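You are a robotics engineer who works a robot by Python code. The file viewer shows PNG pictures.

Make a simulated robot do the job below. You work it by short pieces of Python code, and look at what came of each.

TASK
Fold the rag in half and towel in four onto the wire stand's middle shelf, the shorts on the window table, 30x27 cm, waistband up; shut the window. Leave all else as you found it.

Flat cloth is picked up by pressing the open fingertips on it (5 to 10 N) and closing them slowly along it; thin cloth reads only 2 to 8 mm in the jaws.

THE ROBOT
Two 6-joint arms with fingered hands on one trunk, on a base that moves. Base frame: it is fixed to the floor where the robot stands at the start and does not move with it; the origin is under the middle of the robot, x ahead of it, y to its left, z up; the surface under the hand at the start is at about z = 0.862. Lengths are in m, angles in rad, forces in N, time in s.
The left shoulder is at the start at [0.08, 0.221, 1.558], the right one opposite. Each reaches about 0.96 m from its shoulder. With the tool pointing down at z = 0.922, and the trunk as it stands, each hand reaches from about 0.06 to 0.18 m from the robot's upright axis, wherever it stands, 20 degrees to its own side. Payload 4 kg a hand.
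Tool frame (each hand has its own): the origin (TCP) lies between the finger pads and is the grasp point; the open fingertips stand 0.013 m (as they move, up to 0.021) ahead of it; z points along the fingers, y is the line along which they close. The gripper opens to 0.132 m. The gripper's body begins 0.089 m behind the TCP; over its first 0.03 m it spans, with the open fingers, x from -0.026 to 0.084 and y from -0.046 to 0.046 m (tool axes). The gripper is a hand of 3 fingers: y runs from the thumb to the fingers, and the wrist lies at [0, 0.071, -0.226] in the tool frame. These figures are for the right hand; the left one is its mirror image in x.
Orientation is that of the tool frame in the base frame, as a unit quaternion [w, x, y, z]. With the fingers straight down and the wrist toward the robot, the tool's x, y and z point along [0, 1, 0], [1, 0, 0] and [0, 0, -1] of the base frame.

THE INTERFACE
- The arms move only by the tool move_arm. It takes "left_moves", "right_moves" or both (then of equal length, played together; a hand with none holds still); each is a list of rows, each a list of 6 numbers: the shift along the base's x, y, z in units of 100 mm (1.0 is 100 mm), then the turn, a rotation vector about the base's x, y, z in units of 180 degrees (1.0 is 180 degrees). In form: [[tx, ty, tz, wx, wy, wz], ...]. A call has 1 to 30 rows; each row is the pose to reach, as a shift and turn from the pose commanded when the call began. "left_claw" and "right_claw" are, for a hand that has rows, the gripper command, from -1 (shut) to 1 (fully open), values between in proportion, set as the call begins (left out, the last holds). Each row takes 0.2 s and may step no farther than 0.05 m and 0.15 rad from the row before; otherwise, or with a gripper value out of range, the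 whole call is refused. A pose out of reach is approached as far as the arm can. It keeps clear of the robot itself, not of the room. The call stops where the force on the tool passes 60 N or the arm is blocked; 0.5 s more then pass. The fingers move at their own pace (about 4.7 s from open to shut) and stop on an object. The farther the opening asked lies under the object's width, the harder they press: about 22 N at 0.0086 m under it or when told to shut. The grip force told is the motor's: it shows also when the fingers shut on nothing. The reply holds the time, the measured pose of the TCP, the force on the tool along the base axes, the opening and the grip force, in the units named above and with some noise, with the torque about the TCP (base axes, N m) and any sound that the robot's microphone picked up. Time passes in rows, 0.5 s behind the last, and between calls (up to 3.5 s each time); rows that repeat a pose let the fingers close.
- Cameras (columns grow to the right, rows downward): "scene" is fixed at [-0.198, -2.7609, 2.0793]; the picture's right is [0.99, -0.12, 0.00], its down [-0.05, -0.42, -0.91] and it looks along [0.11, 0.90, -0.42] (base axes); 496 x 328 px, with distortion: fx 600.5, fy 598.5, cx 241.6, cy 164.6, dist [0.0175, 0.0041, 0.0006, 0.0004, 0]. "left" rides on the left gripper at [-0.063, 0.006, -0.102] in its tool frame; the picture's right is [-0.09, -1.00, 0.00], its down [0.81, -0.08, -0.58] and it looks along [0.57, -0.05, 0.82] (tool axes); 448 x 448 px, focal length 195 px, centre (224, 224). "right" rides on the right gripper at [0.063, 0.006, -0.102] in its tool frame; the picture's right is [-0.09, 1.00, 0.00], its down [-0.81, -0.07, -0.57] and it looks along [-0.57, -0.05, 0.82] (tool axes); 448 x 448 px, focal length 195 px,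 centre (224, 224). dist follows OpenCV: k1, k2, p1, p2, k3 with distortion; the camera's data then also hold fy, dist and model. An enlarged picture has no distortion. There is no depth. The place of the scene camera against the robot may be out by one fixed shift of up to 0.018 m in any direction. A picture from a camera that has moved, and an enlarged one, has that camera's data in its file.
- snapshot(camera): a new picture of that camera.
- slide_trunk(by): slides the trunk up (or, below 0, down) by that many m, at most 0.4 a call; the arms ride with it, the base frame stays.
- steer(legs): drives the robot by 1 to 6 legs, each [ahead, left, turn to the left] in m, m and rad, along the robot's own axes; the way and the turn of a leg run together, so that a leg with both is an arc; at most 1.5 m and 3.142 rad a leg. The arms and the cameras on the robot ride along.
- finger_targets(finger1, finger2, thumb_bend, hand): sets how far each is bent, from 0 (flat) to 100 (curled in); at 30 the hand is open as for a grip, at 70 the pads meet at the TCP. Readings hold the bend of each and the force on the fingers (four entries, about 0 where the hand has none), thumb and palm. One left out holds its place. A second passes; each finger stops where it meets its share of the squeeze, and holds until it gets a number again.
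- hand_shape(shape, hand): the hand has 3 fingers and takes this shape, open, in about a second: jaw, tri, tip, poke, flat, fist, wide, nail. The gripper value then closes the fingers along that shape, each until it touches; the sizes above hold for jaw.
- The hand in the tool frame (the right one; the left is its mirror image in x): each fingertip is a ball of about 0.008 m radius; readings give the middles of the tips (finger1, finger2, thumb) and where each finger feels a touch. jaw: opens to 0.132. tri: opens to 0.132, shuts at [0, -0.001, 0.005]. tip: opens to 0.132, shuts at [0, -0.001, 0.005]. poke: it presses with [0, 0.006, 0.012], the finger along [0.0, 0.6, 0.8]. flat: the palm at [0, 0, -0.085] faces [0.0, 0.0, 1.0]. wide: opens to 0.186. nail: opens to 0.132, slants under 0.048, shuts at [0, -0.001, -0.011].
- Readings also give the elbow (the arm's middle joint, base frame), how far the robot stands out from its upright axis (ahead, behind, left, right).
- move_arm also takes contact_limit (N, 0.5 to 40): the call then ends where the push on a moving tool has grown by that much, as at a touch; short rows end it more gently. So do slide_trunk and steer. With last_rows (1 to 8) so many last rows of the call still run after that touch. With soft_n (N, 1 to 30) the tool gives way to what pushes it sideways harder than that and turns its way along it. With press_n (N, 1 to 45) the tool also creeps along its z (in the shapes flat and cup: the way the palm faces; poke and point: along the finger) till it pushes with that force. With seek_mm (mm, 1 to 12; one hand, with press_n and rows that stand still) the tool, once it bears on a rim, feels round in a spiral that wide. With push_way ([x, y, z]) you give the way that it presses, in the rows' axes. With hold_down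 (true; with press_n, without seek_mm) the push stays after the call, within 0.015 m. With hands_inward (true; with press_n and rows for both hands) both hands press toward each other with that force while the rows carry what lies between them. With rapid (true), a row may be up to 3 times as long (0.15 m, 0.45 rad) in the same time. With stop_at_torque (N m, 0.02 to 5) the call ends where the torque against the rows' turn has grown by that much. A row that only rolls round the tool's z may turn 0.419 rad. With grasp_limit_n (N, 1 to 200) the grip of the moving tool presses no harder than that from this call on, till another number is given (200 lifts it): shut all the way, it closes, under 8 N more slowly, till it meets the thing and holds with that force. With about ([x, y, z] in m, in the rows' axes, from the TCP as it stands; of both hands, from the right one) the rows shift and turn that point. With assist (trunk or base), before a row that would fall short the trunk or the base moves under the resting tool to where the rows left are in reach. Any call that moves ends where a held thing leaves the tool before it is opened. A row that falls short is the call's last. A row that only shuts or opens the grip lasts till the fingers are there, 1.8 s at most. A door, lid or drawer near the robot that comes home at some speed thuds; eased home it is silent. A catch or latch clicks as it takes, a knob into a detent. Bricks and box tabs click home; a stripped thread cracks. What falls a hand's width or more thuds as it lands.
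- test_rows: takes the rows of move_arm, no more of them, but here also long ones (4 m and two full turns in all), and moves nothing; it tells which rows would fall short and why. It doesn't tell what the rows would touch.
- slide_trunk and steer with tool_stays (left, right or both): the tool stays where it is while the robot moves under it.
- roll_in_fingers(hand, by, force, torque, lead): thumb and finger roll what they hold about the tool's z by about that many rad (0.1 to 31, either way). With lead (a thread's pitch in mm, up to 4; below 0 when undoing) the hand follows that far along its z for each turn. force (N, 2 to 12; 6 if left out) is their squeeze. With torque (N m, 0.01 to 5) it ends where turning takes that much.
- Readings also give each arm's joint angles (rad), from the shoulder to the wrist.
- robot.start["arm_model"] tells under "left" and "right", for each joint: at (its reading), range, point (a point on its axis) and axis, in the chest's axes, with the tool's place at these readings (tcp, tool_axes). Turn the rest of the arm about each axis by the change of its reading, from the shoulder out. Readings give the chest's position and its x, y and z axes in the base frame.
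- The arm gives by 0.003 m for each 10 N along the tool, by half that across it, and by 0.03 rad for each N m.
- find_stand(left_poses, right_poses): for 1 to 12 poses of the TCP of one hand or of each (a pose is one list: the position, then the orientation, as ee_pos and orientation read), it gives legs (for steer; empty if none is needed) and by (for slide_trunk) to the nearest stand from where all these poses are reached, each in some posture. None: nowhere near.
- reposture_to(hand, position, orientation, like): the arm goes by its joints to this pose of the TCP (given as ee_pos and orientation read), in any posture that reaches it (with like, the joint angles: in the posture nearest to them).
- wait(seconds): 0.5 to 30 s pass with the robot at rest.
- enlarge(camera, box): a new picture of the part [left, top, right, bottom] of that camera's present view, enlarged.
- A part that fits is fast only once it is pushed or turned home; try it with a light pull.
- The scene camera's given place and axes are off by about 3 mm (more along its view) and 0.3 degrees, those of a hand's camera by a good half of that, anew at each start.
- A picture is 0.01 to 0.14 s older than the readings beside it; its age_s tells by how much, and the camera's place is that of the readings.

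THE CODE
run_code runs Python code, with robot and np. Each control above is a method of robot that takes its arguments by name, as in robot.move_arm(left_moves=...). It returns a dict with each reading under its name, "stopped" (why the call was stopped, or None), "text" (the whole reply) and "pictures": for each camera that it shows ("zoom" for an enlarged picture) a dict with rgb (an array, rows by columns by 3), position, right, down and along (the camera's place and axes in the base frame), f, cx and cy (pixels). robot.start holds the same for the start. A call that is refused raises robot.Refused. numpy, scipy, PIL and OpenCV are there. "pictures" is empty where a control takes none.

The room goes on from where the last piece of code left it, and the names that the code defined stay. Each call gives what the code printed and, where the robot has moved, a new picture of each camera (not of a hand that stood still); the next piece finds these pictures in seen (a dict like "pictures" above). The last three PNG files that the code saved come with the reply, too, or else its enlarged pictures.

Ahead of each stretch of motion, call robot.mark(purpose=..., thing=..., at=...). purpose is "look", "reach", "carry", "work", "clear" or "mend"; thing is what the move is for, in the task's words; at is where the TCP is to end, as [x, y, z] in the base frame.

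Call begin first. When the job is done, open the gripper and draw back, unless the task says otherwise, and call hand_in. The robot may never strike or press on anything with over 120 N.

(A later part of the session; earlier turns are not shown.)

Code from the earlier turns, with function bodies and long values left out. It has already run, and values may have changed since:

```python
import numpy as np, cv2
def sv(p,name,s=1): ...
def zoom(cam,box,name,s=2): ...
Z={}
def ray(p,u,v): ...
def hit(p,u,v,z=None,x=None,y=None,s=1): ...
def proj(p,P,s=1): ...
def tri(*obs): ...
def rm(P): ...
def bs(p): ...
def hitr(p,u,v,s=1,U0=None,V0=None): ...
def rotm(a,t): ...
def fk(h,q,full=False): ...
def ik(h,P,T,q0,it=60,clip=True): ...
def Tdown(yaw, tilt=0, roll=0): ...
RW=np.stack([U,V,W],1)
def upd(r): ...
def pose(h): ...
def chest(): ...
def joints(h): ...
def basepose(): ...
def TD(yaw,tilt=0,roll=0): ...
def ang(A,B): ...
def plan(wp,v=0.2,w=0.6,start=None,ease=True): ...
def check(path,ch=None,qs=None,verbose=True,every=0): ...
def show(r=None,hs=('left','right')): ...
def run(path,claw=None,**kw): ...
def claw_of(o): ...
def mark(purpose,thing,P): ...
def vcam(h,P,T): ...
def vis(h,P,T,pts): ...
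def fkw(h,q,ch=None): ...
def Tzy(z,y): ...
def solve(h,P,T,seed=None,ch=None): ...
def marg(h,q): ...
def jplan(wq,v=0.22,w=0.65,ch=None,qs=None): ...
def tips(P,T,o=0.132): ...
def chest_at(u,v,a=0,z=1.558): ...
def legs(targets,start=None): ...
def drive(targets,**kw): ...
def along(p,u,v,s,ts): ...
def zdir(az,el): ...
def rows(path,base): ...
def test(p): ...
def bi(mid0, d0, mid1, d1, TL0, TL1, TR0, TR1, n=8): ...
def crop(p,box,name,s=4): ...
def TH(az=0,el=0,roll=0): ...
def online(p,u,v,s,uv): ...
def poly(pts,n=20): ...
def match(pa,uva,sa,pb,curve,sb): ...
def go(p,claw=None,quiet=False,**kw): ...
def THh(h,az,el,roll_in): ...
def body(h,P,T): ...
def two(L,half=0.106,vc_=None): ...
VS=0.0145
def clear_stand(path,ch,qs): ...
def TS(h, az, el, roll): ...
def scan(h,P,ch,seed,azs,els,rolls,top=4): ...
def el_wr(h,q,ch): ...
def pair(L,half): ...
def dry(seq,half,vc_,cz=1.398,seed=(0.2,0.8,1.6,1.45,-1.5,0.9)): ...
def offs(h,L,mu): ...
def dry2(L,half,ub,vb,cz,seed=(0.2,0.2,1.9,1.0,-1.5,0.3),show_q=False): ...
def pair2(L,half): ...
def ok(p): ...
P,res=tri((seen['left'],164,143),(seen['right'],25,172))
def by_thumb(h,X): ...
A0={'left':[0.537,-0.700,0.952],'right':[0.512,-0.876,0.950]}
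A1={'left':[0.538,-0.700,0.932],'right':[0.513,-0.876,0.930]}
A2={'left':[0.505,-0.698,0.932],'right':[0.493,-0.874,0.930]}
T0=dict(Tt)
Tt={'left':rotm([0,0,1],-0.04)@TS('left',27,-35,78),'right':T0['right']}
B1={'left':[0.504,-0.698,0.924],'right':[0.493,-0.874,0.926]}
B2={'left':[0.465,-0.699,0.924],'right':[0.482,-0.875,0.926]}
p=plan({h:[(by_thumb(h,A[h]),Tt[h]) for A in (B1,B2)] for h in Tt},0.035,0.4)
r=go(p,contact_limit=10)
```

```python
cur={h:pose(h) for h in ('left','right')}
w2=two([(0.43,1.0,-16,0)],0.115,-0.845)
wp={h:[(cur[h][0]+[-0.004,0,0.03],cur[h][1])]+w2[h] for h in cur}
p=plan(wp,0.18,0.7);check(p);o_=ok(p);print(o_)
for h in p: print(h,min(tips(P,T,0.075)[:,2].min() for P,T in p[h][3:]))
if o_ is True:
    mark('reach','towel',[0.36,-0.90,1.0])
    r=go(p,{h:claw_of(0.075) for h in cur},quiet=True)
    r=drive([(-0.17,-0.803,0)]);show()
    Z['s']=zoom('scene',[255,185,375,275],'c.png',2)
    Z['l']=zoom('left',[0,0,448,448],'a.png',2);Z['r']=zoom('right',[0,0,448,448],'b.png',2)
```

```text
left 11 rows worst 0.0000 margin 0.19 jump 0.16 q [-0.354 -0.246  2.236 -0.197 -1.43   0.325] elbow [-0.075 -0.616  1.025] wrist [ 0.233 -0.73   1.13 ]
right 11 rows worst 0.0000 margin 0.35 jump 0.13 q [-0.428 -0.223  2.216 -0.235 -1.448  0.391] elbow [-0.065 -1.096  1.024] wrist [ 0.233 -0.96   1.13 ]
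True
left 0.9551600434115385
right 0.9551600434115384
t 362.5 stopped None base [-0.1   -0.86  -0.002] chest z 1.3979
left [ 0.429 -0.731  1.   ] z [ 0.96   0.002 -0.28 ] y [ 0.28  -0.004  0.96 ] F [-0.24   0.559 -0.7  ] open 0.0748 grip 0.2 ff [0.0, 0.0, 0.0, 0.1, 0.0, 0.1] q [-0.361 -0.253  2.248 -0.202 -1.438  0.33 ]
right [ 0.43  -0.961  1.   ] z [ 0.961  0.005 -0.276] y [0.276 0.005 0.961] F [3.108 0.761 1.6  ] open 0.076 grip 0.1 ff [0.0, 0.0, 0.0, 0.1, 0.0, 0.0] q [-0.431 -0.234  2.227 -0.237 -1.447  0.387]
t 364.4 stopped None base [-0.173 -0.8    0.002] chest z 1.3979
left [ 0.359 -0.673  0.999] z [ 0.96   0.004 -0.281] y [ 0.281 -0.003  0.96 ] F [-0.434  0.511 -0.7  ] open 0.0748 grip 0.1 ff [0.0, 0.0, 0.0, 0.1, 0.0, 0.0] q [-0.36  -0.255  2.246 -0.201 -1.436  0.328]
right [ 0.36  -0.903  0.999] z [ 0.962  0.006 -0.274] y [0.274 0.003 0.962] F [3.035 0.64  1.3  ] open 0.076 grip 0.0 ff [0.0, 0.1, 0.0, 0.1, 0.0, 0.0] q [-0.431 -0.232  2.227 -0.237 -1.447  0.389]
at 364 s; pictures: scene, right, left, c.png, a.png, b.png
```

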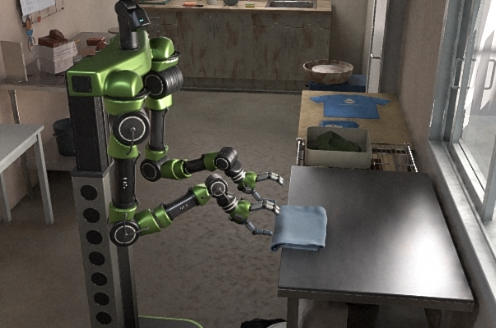

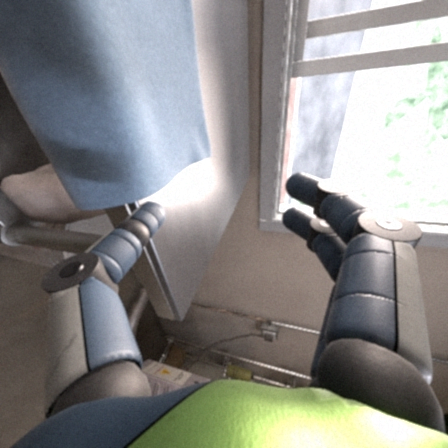

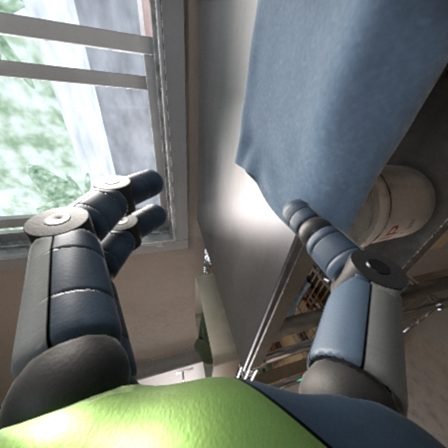

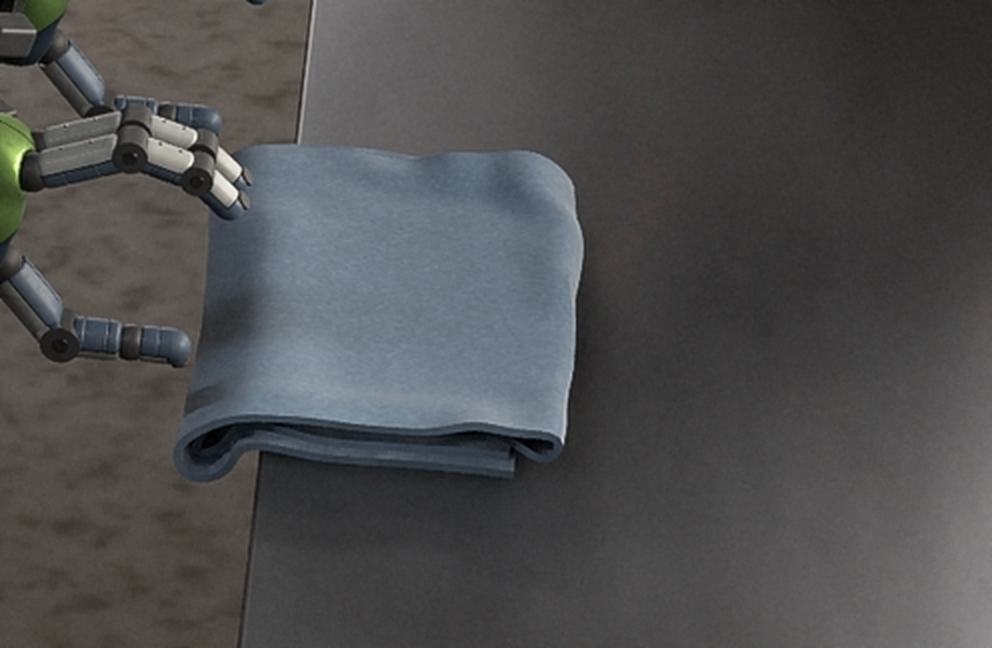

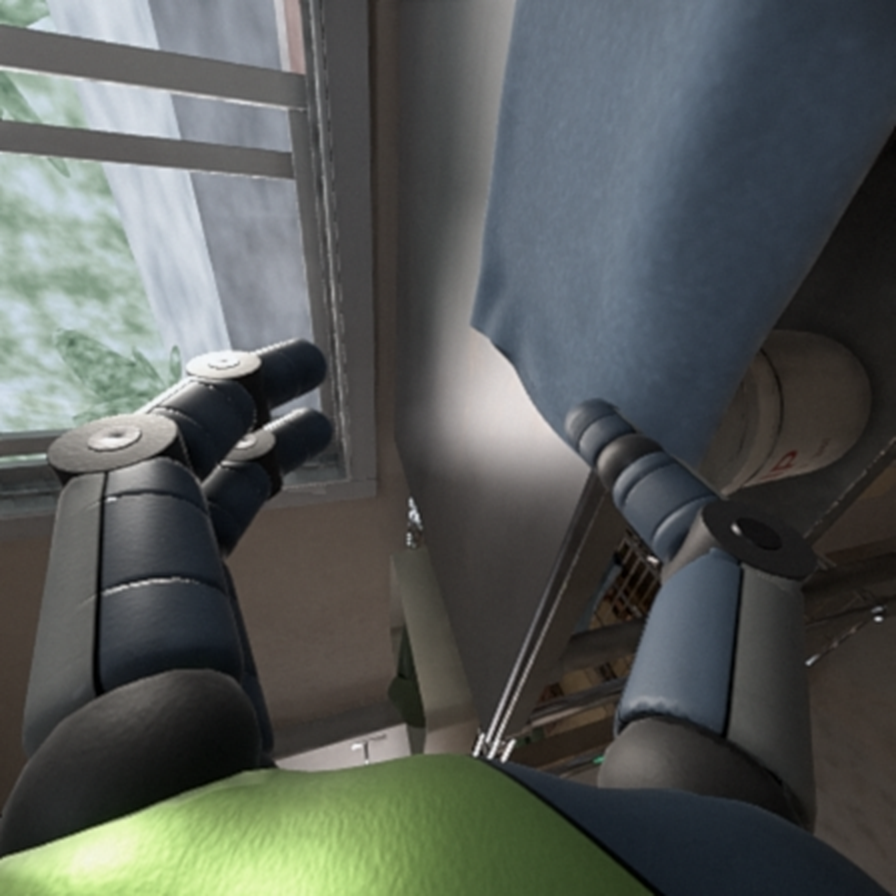

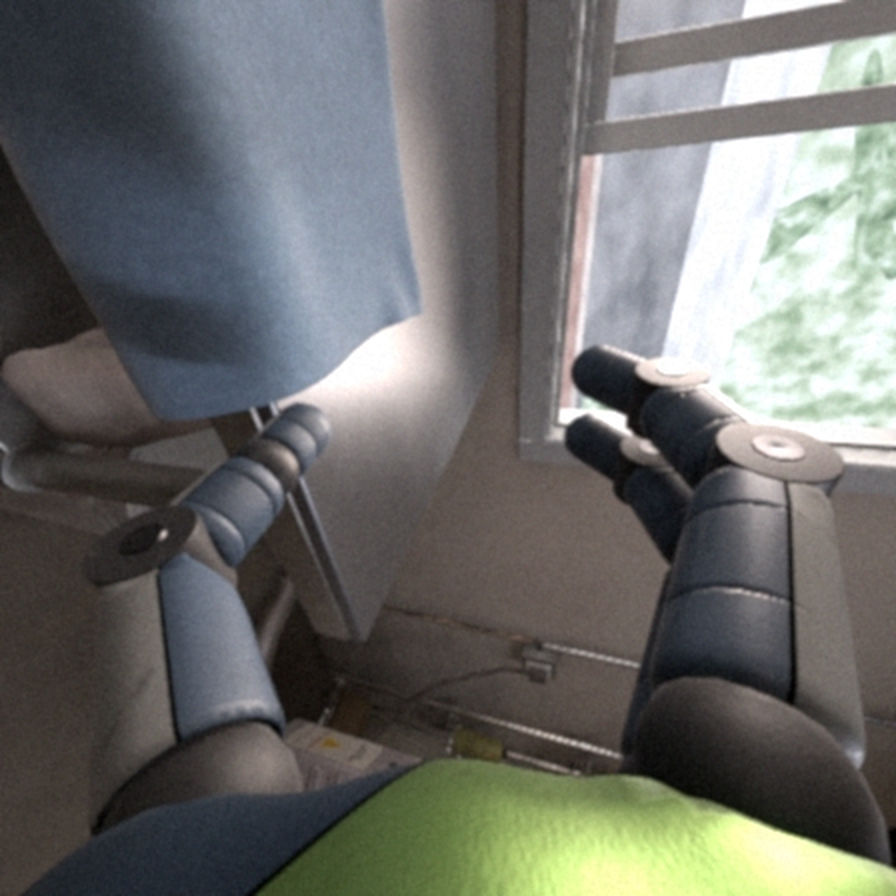

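```python
P,res=tri((Z['r'],163,417,2),(Z['s'],174,462,2));print('nose R',rm(P),res);NR=rm(P)
print('loop',[hitr(Z['s'],*uv,2,V0=NR[1]) for uv in [(174,462),(205,483),(240,455),(215,420),(260,415)]])
P,res=tri((Z['r'],420,313,2),(Z['s'],563,440,2));print('far R',rm(P),res)
P,res=tri((Z['l'],472,322,2),(Z['s'],570,175,2));print('far L',rm(P),res)
print('nose L',match(Z['l'],(697,465),2,Z['s'],[(225,160),(210,200),(207,250),(200,330)],2),match(Z['l'],(770,335),2,Z['s'],[(225,160),(210,200),(207,250),(200,330)],2))
print('L side',[rm(hit(Z['s'],*uv,z=0.93,s=2)) for uv in [(260,146),(330,147),(480,152)]],[rm(hit(Z['l'],*uv,z=0.93,s=2)) for uv in [(515,365),(560,432)]])
print('bottom far R',rm(hit(Z['s'],514,475,z=0.903,s=2)))
```

```text
nose R [ 0.349 -0.905  0.891] [0.0022, 0.0022]
loop [array([ 0.347, -0.905,  0.889]), array([ 0.363, -0.905,  0.878]), array([ 0.38 , -0.905,  0.896]), array([ 0.367, -0.905,  0.916]), array([ 0.39 , -0.905,  0.92 ])]
far R [ 0.538 -0.92   0.926] [0.0015, 0.0015]
far L [ 0.544 -0.645  0.923] [0.0009, 0.0009]
nose L (array([ 0.348, -0.652,  0.899]), 0.0003) (array([ 0.35 , -0.704,  0.898]), 0.0002)
L side [array([ 0.374, -0.648,  0.93 ]), array([ 0.412, -0.644,  0.93 ]), array([ 0.494, -0.64 ,  0.93 ])] [array([ 0.452, -0.65 ,  0.93 ]), array([ 0.395, -0.64 ,  0.93 ])]
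bottom far R [ 0.516 -0.917  0.903]
at 364 s; pictures: none, as the robot has not moved
```

```python
vc=-0.778
wp=two([(0.328,0.965,-16,0),(0.318,0.915,-15,0),(0.345,0.903,-14,0),(0.374,0.905,-14,0)],0.104,vc)
p=plan(wp,0.12,0.6)
mark('reach','towel',wp['right'][-1][0])
r=go(p)
w1=two([(0.375,0.909,-14,0)],0.104,vc)
r=run({h:w1[h]*13 for h in w1},{h:-1 for h in w1});show()
Z['s']=zoom('scene',[255,185,375,275],'c.png',2)
Z['l']=zoom('left',[112,80,336,304],'a.png',2);Z['r']=zoom('right',[112,80,336,304],'b.png',2)
```

```text
left 8 rows worst 0.0001 margin 0.33 jump 0.09 q [-0.343 -0.263  1.948 -0.222 -1.097  0.382] elbow [-0.152 -0.559  1.026] wrist [ 0.172 -0.674  1.028]
right 8 rows worst 0.0000 margin 0.35 jump 0.09 q [-0.479 -0.218  1.911 -0.304 -1.141  0.53 ] elbow [-0.133 -1.041  1.024] wrist [ 0.172 -0.882  1.028]
t 366.6 stopped None base [-0.173 -0.8    0.002] chest z 1.3979
left [ 0.373 -0.673  0.905] z [ 0.97  -0.001 -0.243] y [ 0.243 -0.002  0.97 ] F [-0.216  0.462 -0.7  ] open 0.0748 grip 0.0 ff [0.0, 0.1, 0.0, 0.0, 0.0, 0.0] q [-0.346 -0.274  1.963 -0.225 -1.1    0.384]
right [ 0.373 -0.882  0.906] z [ 0.971  0.003 -0.241] y [0.241 0.    0.971] F [2.962 0.519 1.7  ] open 0.076 grip 0.2 ff [0.0, 0.0, 0.0, 0.0, 0.1, 0.0] q [-0.485 -0.23   1.925 -0.305 -1.141  0.532]
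t 369.7 stopped None base [-0.173 -0.8    0.002] chest z 1.398
left [ 0.374 -0.675  0.909] z [ 0.97  -0.    -0.242] y [ 0.242 -0.001  0.97 ] F [-0.678  0.246  1.1  ] open 0.0046 grip 22.2 ff [0.0, 0.1, 0.0, 0.0, 0.0, 0.0] q [-0.351 -0.269  1.969 -0.227 -1.112  0.387]
right [ 0.375 -0.881  0.91 ] z [ 0.971  0.001 -0.239] y [ 0.239 -0.     0.971] F [2.769 0.884 3.4  ] open 0.0127 grip 0.9 ff [0.1, 0.0, 0.0, 0.0, 0.0, 0.0] q [-0.482 -0.223  1.932 -0.304 -1.152  0.527]
at 370 s; pictures: scene, right, left, c.png, a.png, b.png
```

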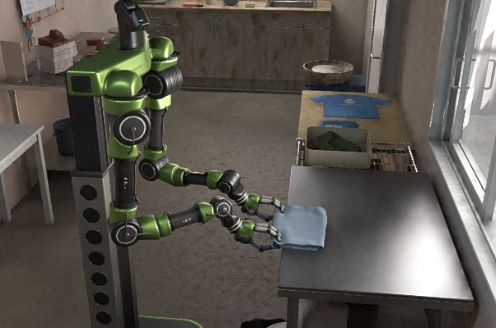

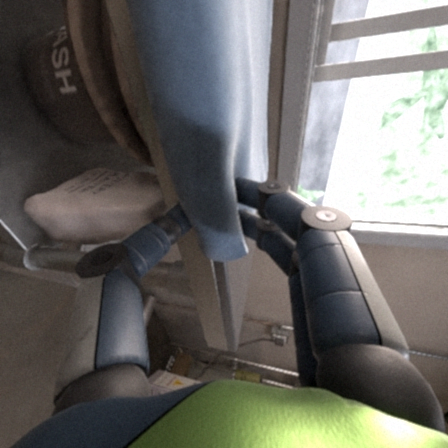

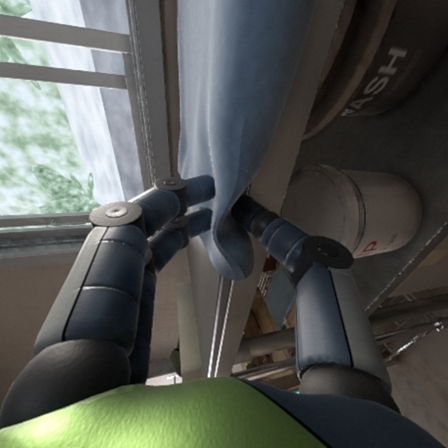

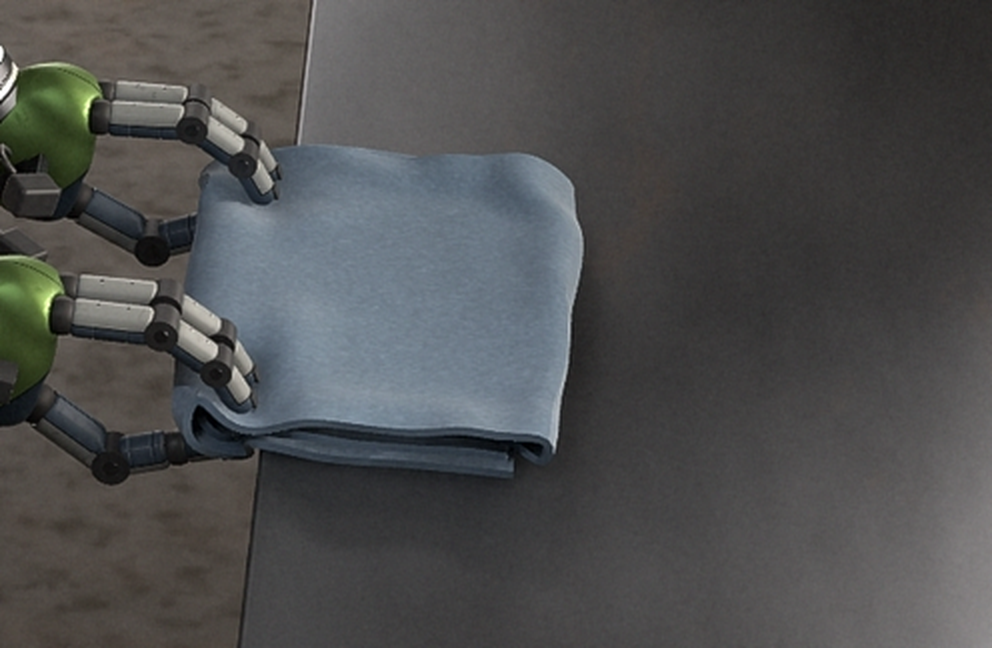

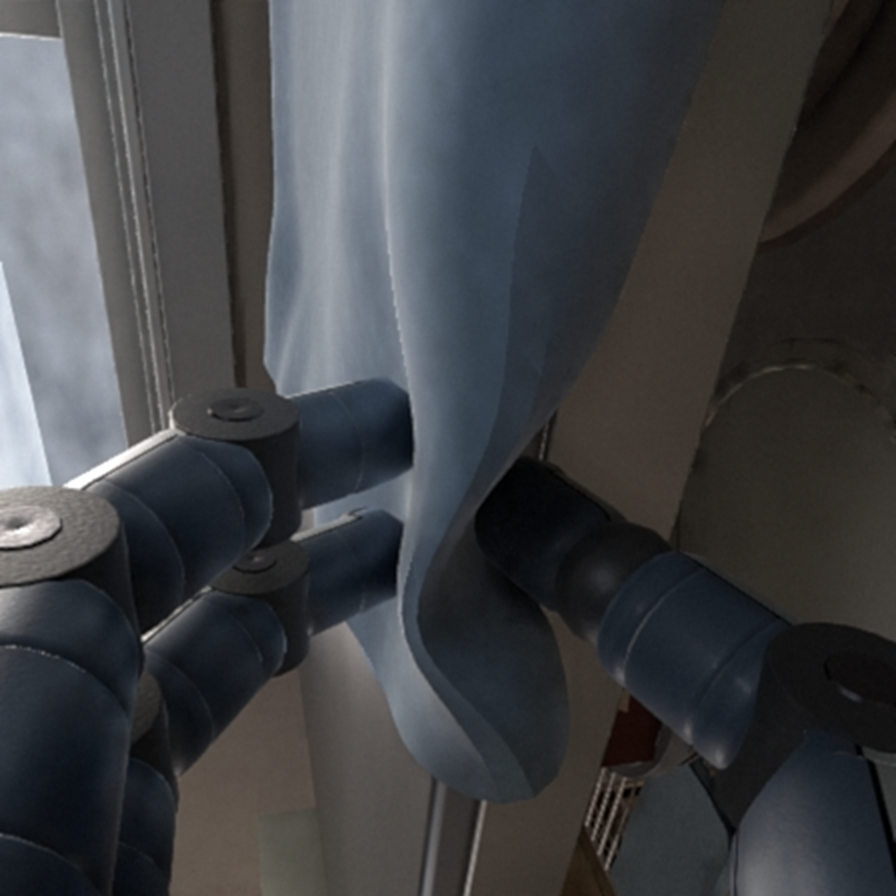

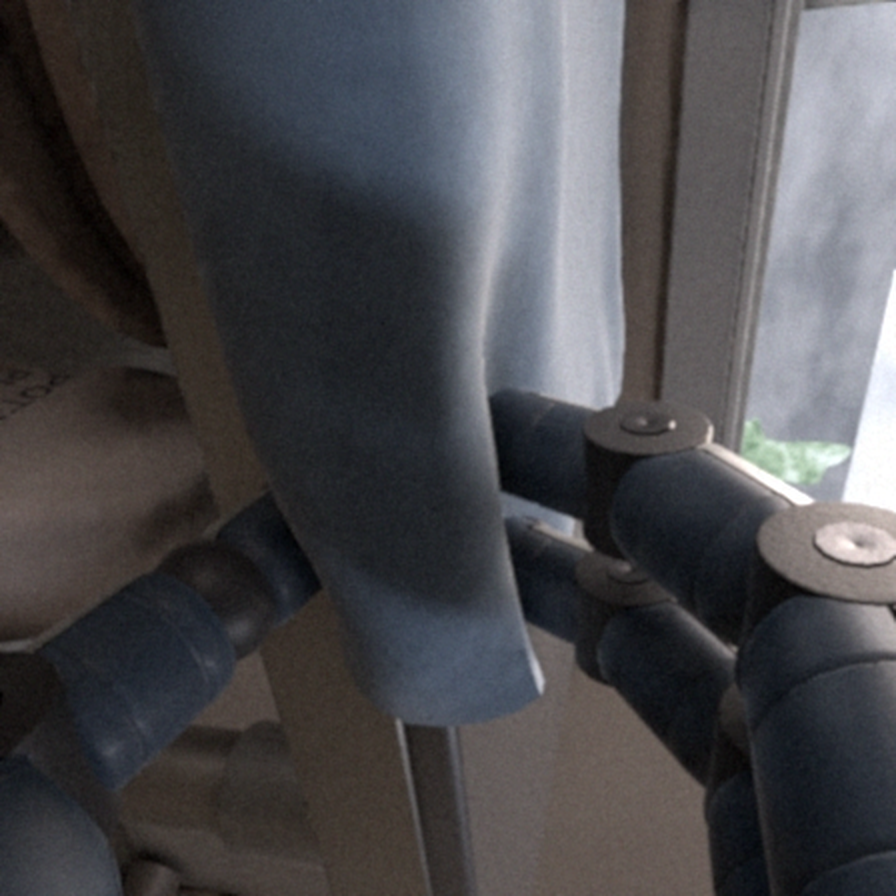

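```python
r=upd(robot.wait(seconds=0.5));show()
wp={h:two([(0.382,0.955,-11,4)],0.103,-0.78)[h]+two([(0.395,1.03,-5,13)],0.101,-0.79)[h]+two([(0.385,1.11,-2,20)],0.099,-0.80)[h] for h in ('left','right')}
p=plan(wp,0.13,0.6)
mark('carry','towel',wp['right'][-1][0])
if r['right_finger_force']>15 and r['left_finger_force']>15:
    r=go(p)
    Z['s']=zoom('scene',[245,160,385,275],'c.png',2)
```

```text
t 370.4 stopped None base [-0.173 -0.8    0.002] chest z 1.398
left [ 0.374 -0.675  0.91 ] z [ 0.971 -0.    -0.238] y [ 0.238 -0.001  0.971] F [ 0.022 -0.509  1.6  ] open 0.0058 grip 21.8 ff [0.0, 0.0, 0.0, 0.0, 0.0, 0.0] q [-0.353 -0.269  1.969 -0.229 -1.108  0.387]
right [ 0.375 -0.881  0.911] z [ 0.972  0.004 -0.236] y [ 0.236 -0.001  0.972] F [2.121 2.269 6.2  ] open 0.0133 grip 22.0 ff [0.1, 0.1, 0.0, 0.0, 0.1, 0.0] q [-0.483 -0.223  1.934 -0.305 -1.15   0.529]
left 9 rows worst 0.0002 margin 0.28 jump 0.06 q [-0.517 -0.117  2.288 -0.593 -1.484  0.181] elbow [-0.102 -0.576  1.021] wrist [ 0.162 -0.725  1.184]
right 9 rows worst 0.0001 margin 0.27 jump 0.05 q [-0.512 -0.121  2.292 -0.593 -1.484  0.18 ] elbow [-0.102 -1.024  1.022] wrist [ 0.162 -0.875  1.184]
t 373.0 stopped None base [-0.173 -0.8    0.002] chest z 1.3979
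left [ 0.386 -0.7    1.109] z [ 0.999  0.002 -0.037] y [ 0.036 -0.337  0.941] F [ 0.069 -0.704 -1.5  ] open 0.0066 grip 22.4 ff [0.0, 0.1, 0.0, 0.0, 0.0, 0.0] q [-0.525 -0.129  2.304 -0.597 -1.489  0.192]
right [ 0.386 -0.9    1.107] z [ 0.999 -0.01  -0.041] y [0.042 0.339 0.94 ] F [3.844 2.382 1.5  ] open 0.013 grip 21.9 ff [0.1, 0.0, 0.0, 0.0, 0.1, 0.0] q [-0.524 -0.131  2.302 -0.604 -1.496  0.194]
at 374 s; pictures: scene, right, left, c.png
```

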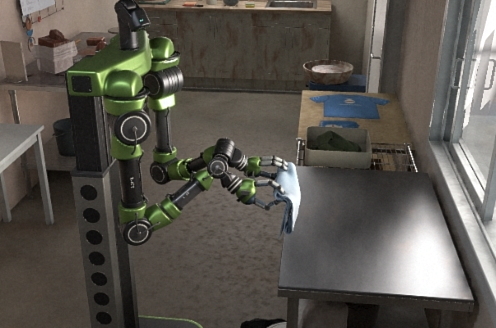

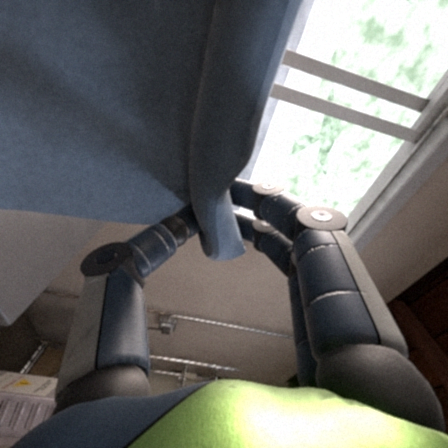

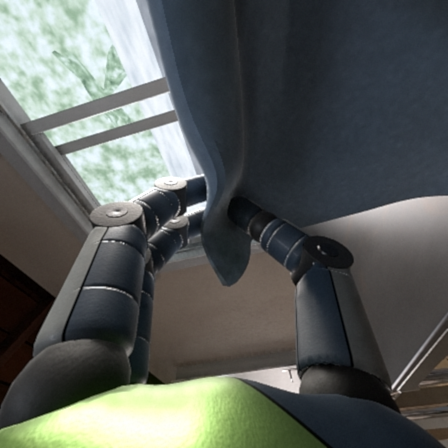

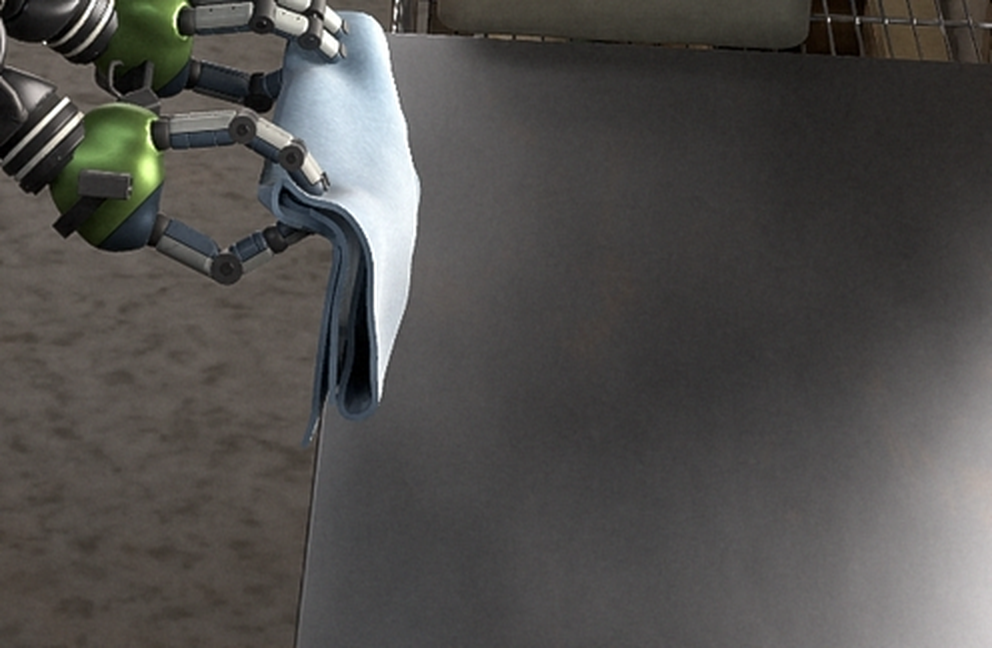

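```python
print([hitr(Z['s'],*uv,2,V0=-0.932) for uv in [(305,445),(328,415),(357,419),(380,400),(370,250)]],[hitr(Z['s'],*uv,2,V0=-0.8) for uv in [(421,185)]])
Z['l']=zoom('left',[0,0,448,448],'a.png',2)
mark('carry','towel',[0.334,VS-0.099,0.708])
r=drive([(-0.225,VS,0)]);show()
print(chest())
```

```text
[array([ 0.386, -0.932,  0.953]), array([ 0.4  , -0.932,  0.975]), array([ 0.418, -0.932,  0.974]), array([ 0.432, -0.932,  0.988]), array([ 0.422, -0.932,  1.093])] [array([ 0.449, -0.8  ,  1.07 ])]
t 378.9 stopped None base [-0.223  0.013  0.007] chest z 1.3979
left [0.332 0.115 1.109] z [ 0.999  0.007 -0.037] y [ 0.038 -0.336  0.941] F [-0.22  -0.363 -1.1  ] open 0.0066 grip 22.1 ff [0.0, 0.0, 0.0, 0.0, 0.0, 0.0] q [-0.525 -0.127  2.302 -0.597 -1.489  0.192]
right [ 0.333 -0.084  1.107] z [ 0.999 -0.004 -0.042] y [0.041 0.339 0.94 ] F [3.699 2.552 1.4  ] open 0.013 grip 22.2 ff [0.0, 0.0, 0.0, 0.0, 0.0, 0.0] q [-0.524 -0.129  2.302 -0.604 -1.496  0.194]
(array([-0.223,  0.013,  1.398]), array([[ 1.   , -0.007,  0.002],
       [ 0.007,  1.   , -0.001],
       [-0.002,  0.001,  1.   ]]))
at 379 s; pictures: scene, right, left, a.png
```

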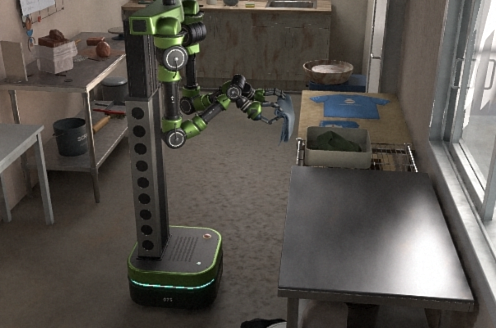

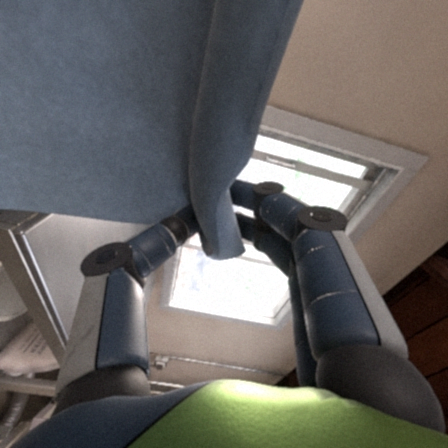

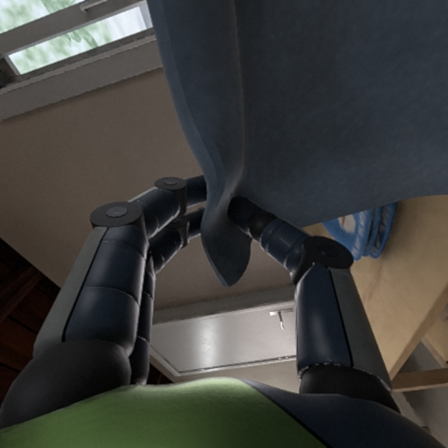

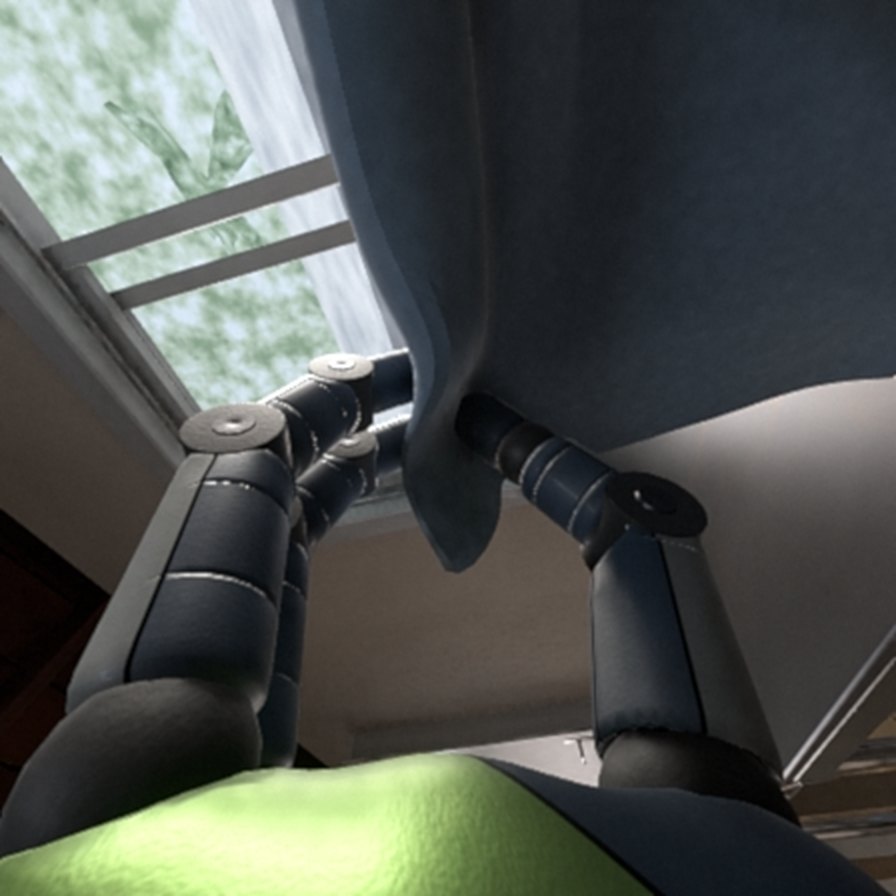

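```python
Z['w_r4']=seen['right'];Z['w_l4']=seen['left']
r=upd(robot.slide_trunk(by=-0.40));show()
Z['l']=zoom('left',[0,0,448,448],'a.png',2);Z['r']=zoom('right',[0,0,448,448],'b.png',2)
vc=VS
Lin=[(0.45,0.69,-3,20),(0.58,0.678,-3,20),(0.62,0.668,-4,20),(0.612,0.649,-6,19),(0.57,0.640,-11,17),(0.525,0.620,-18,13),(0.48,0.585,-26,8),(0.45,0.552,-31,3),(0.443,0.532,-32,0)]
wp={h:[] for h in ('left','right')}
for i,it in enumerate(Lin):
    w_=two([it],0.099+0.004*max(0,i-3)/5,vc)
    for h in wp: wp[h]+=w_[h]
p=plan(wp,0.12,0.5);print(clear_stand(p,chest(),None),ok(p),len(p['left']))
```

```text
t 386.2 stopped None base [-0.224  0.013  0.007] chest z 0.9985
left [0.331 0.117 0.709] z [ 0.999  0.007 -0.037] y [ 0.038 -0.336  0.941] F [-0.293 -0.484 -0.9  ] open 0.0066 grip 22.5 ff [0.0, 0.0, 0.0, 0.1, 0.0, 0.1] q [-0.524 -0.127  2.302 -0.595 -1.489  0.19 ]
right [ 0.332 -0.082  0.708] z [ 0.999 -0.006 -0.043] y [0.042 0.337 0.941] F [3.358 2.263 1.9  ] open 0.013 grip 21.6 ff [0.1, 0.0, 0.1, 0.0, 0.0, 0.0] q [-0.524 -0.127  2.3   -0.6   -1.497  0.197]
{'post': np.float64(0.014), 'top': np.float64(0.03), 'shelf': np.float64(0.021), 'err': np.float64(0.0002), 'margin': np.float64(0.31)} True 23
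at 386 s; pictures: scene, right, left, a.png, b.png
```

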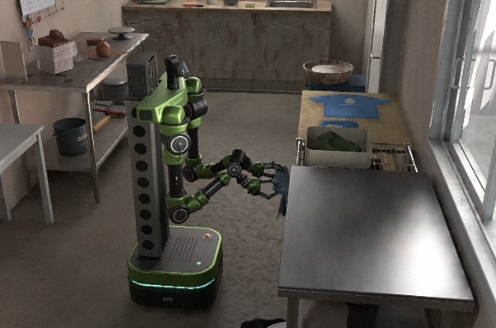

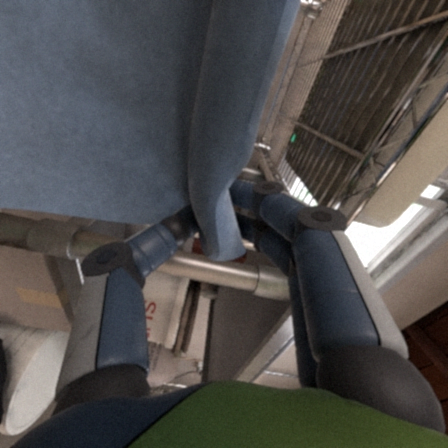

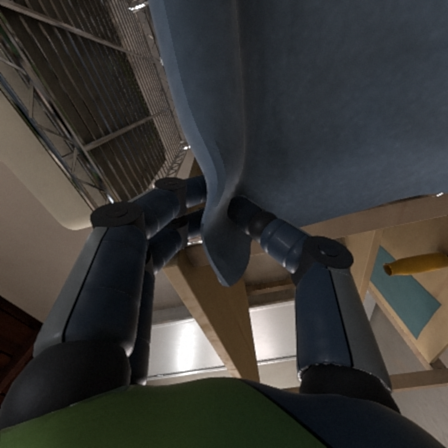

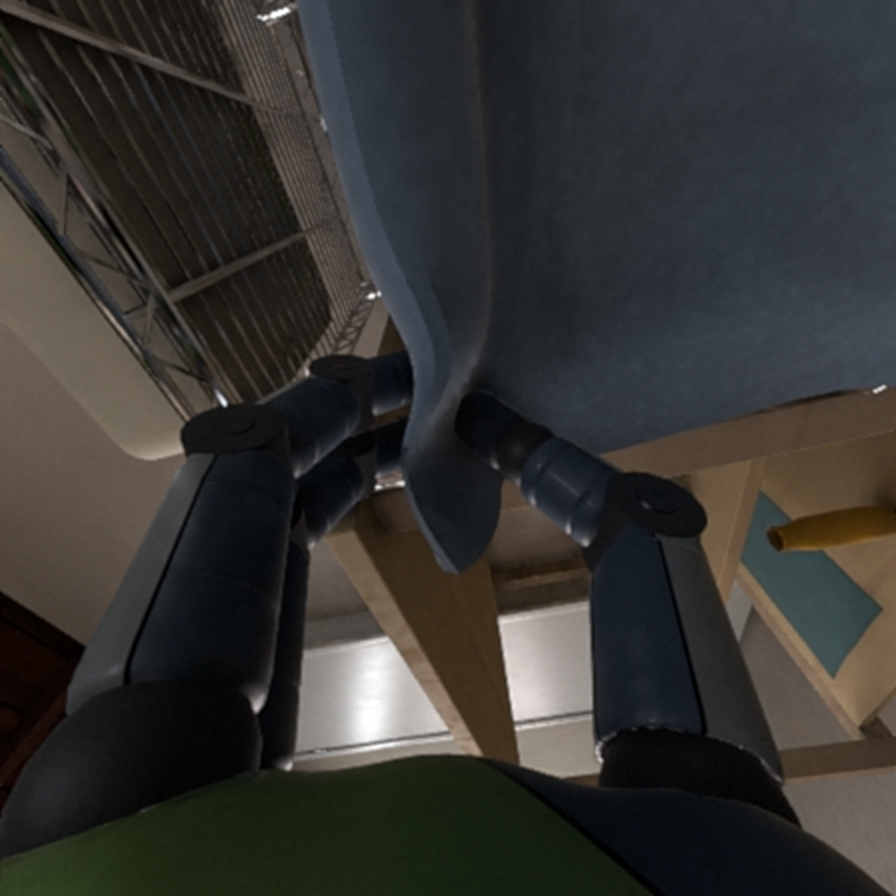

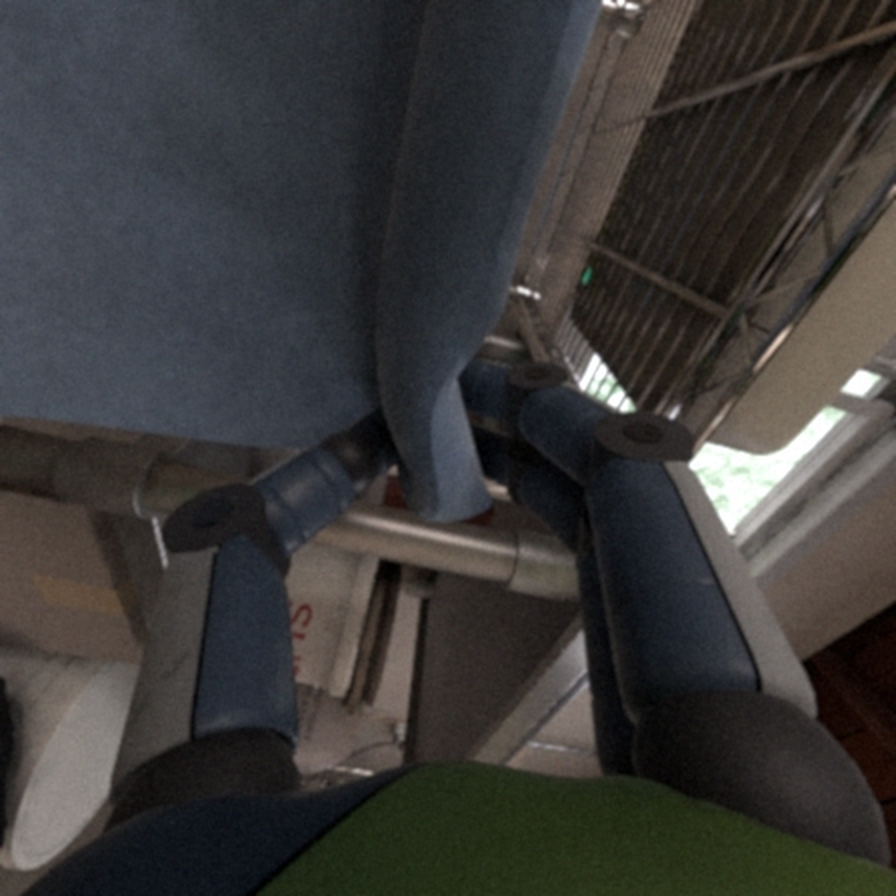

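```python
p=plan(wp,0.10,0.45)
mark('carry','towel',wp['right'][-1][0])
r=go(p,quiet=True)
Z['l']=zoom('left',[0,0,448,448],'a.png',2);Z['r']=zoom('right',[0,0,448,448],'b.png',2)
Z['s']=zoom('scene',[225,150,345,260],'c.png',2)
```

```text
t 392.5 stopped None base [-0.224  0.013  0.007] chest z 0.9985
left [0.443 0.117 0.532] z [ 0.85   0.002 -0.528] y [ 0.528 -0.006  0.85 ] F [-0.541 -1.574 -1.2  ] open 0.0067 grip 22.6 ff [0.1, 0.1, 0.0, 0.0, 0.1, 0.1] q [-0.276  0.208  1.688 -0.087 -1.59   0.253]
right [ 0.443 -0.089  0.532] z [ 0.851  0.    -0.525] y [0.525 0.005 0.851] F [2.432 1.419 1.4  ] open 0.0129 grip 21.8 ff [0.1, 0.0, 0.0, 0.0, 0.0, 0.1] q [-0.258  0.197  1.702 -0.086 -1.588  0.248]
at 393 s; pictures: scene, right, left, a.png, b.png, c.png
```

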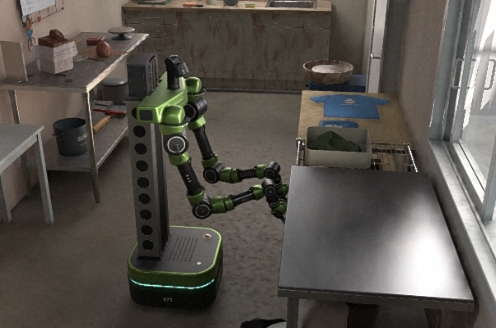

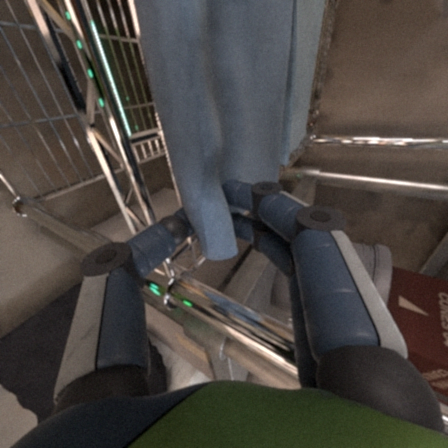

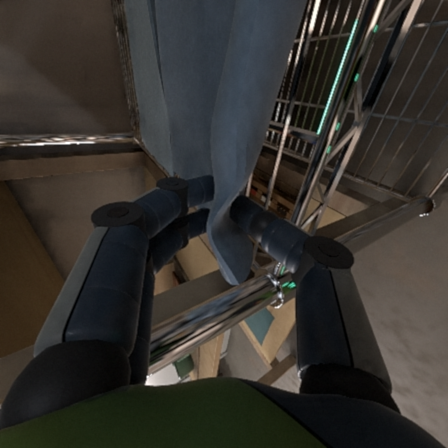

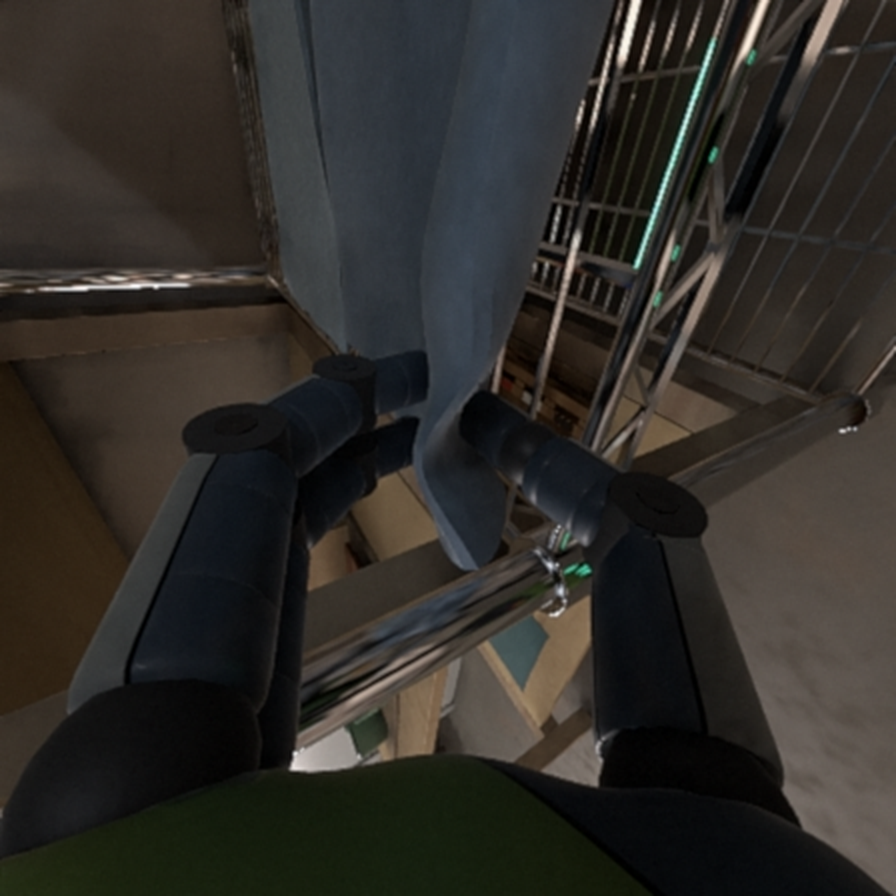

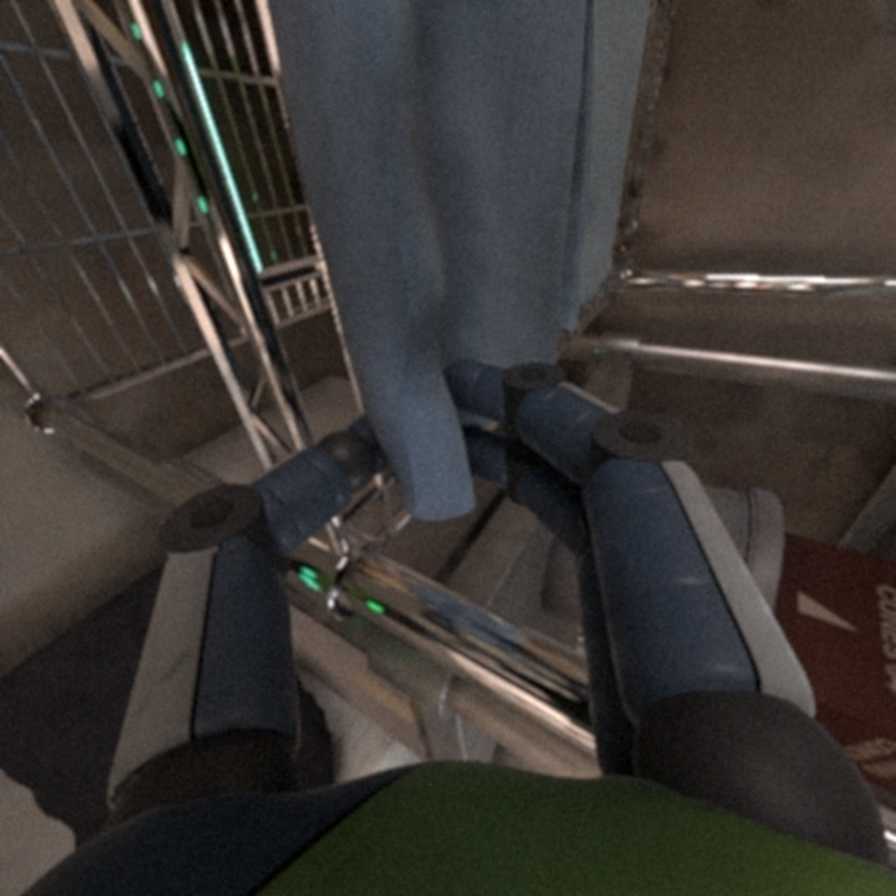

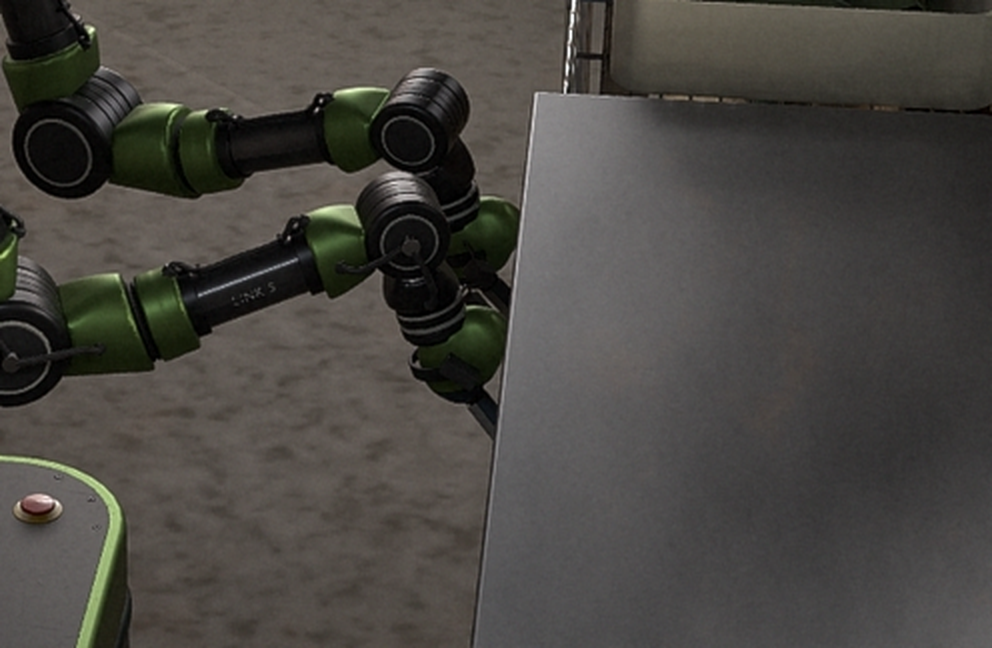

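```python
print('L far',[rm(hit(Z['l'],*uv,z=0.52,s=2)) for uv in [(347,345),(325,180),(300,10)]],'R far',[rm(hit(Z['r'],*uv,z=0.52,s=2)) for uv in [(560,330),(572,200),(588,10)]])
print('rag far',[rm(hit(Z['l'],*uv,z=0.50,s=2)) for uv in [(283,270),(262,120)]],[rm(hit(Z['r'],*uv,z=0.50,s=2)) for uv in [(613,265),(635,100)]])
w1=two([(0.444,0.535,-32,0)],0.103,vc)
mark('clear','towel',[0.33,vc-0.103,0.60])
r=run({h:w1[h]*6 for h in w1},{h:claw_of(0.05) for h in w1});show()
wp=two([(0.41,0.535,-32,0),(0.375,0.537,-31,0),(0.335,0.575,-27,0),(0.32,0.66,-22,0)],0.103,vc)
p=plan(wp,0.10,0.45);print(clear_stand(p,chest(),None))
r=go(p,quiet=True)
Z['l']=zoom('left',[0,0,448,448],'a.png',2);Z['r']=zoom('right',[0,0,448,448],'b.png',2)
```

```text
L far [array([0.568, 0.138, 0.52 ]), array([0.584, 0.061, 0.52 ]), array([0.6  , 0.003, 0.52 ])] R far [array([ 0.584, -0.107,  0.52 ]), array([ 0.587, -0.043,  0.52 ]), array([0.589, 0.023, 0.52 ])]
rag far [array([0.808, 0.148, 0.5  ]), array([0.805, 0.031, 0.5  ])] [array([ 0.805, -0.116,  0.5  ]), array([0.799, 0.009, 0.5  ])]
t 393.8 stopped None base [-0.224  0.013  0.007] chest z 0.9985
left [0.444 0.118 0.535] z [ 0.848 -0.002 -0.53 ] y [0.53  0.001 0.848] F [-0.194 -0.048 -1.4  ] open 0.0508 grip 0.1 ff [0.0, 0.1, 0.1, 0.0, 0.0, 0.0] q [-0.271  0.211  1.693 -0.079 -1.595  0.25 ]
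right [ 0.443 -0.089  0.535] z [ 0.85  -0.    -0.527] y [0.527 0.002 0.85 ] F [1.941 0.063 0.7  ] open 0.0508 grip 0.1 ff [0.0, 0.0, 0.1, 0.1, 0.0, 0.1] q [-0.258  0.201  1.705 -0.084 -1.597  0.248]
{'post': np.float64(0.04), 'top': np.float64(0.122), 'shelf': np.float64(0.024), 'err': np.float64(0.0002), 'margin': np.float64(0.21)}
t 396.8 stopped None base [-0.224  0.013  0.007] chest z 0.9985
left [0.32  0.117 0.66 ] z [ 0.926  0.001 -0.378] y [0.378 0.007 0.926] F [-0.339  0.123 -1.6  ] open 0.0508 grip 0.1 ff [0.1, 0.0, 0.0, 0.0, 0.0, 0.0] q [-0.401 -0.047  2.311 -0.18  -1.803  0.314]
right [ 0.32  -0.088  0.66 ] z [ 0.925 -0.001 -0.381] y [ 0.381 -0.005  0.925] F [2.914 0.713 1.   ] open 0.0507 grip 0.0 ff [0.0, 0.0, 0.0, 0.0, 0.0, 0.0] q [-0.387 -0.054  2.32  -0.183 -1.812  0.312]
at 397 s; pictures: scene, right, left, a.png, b.png
```

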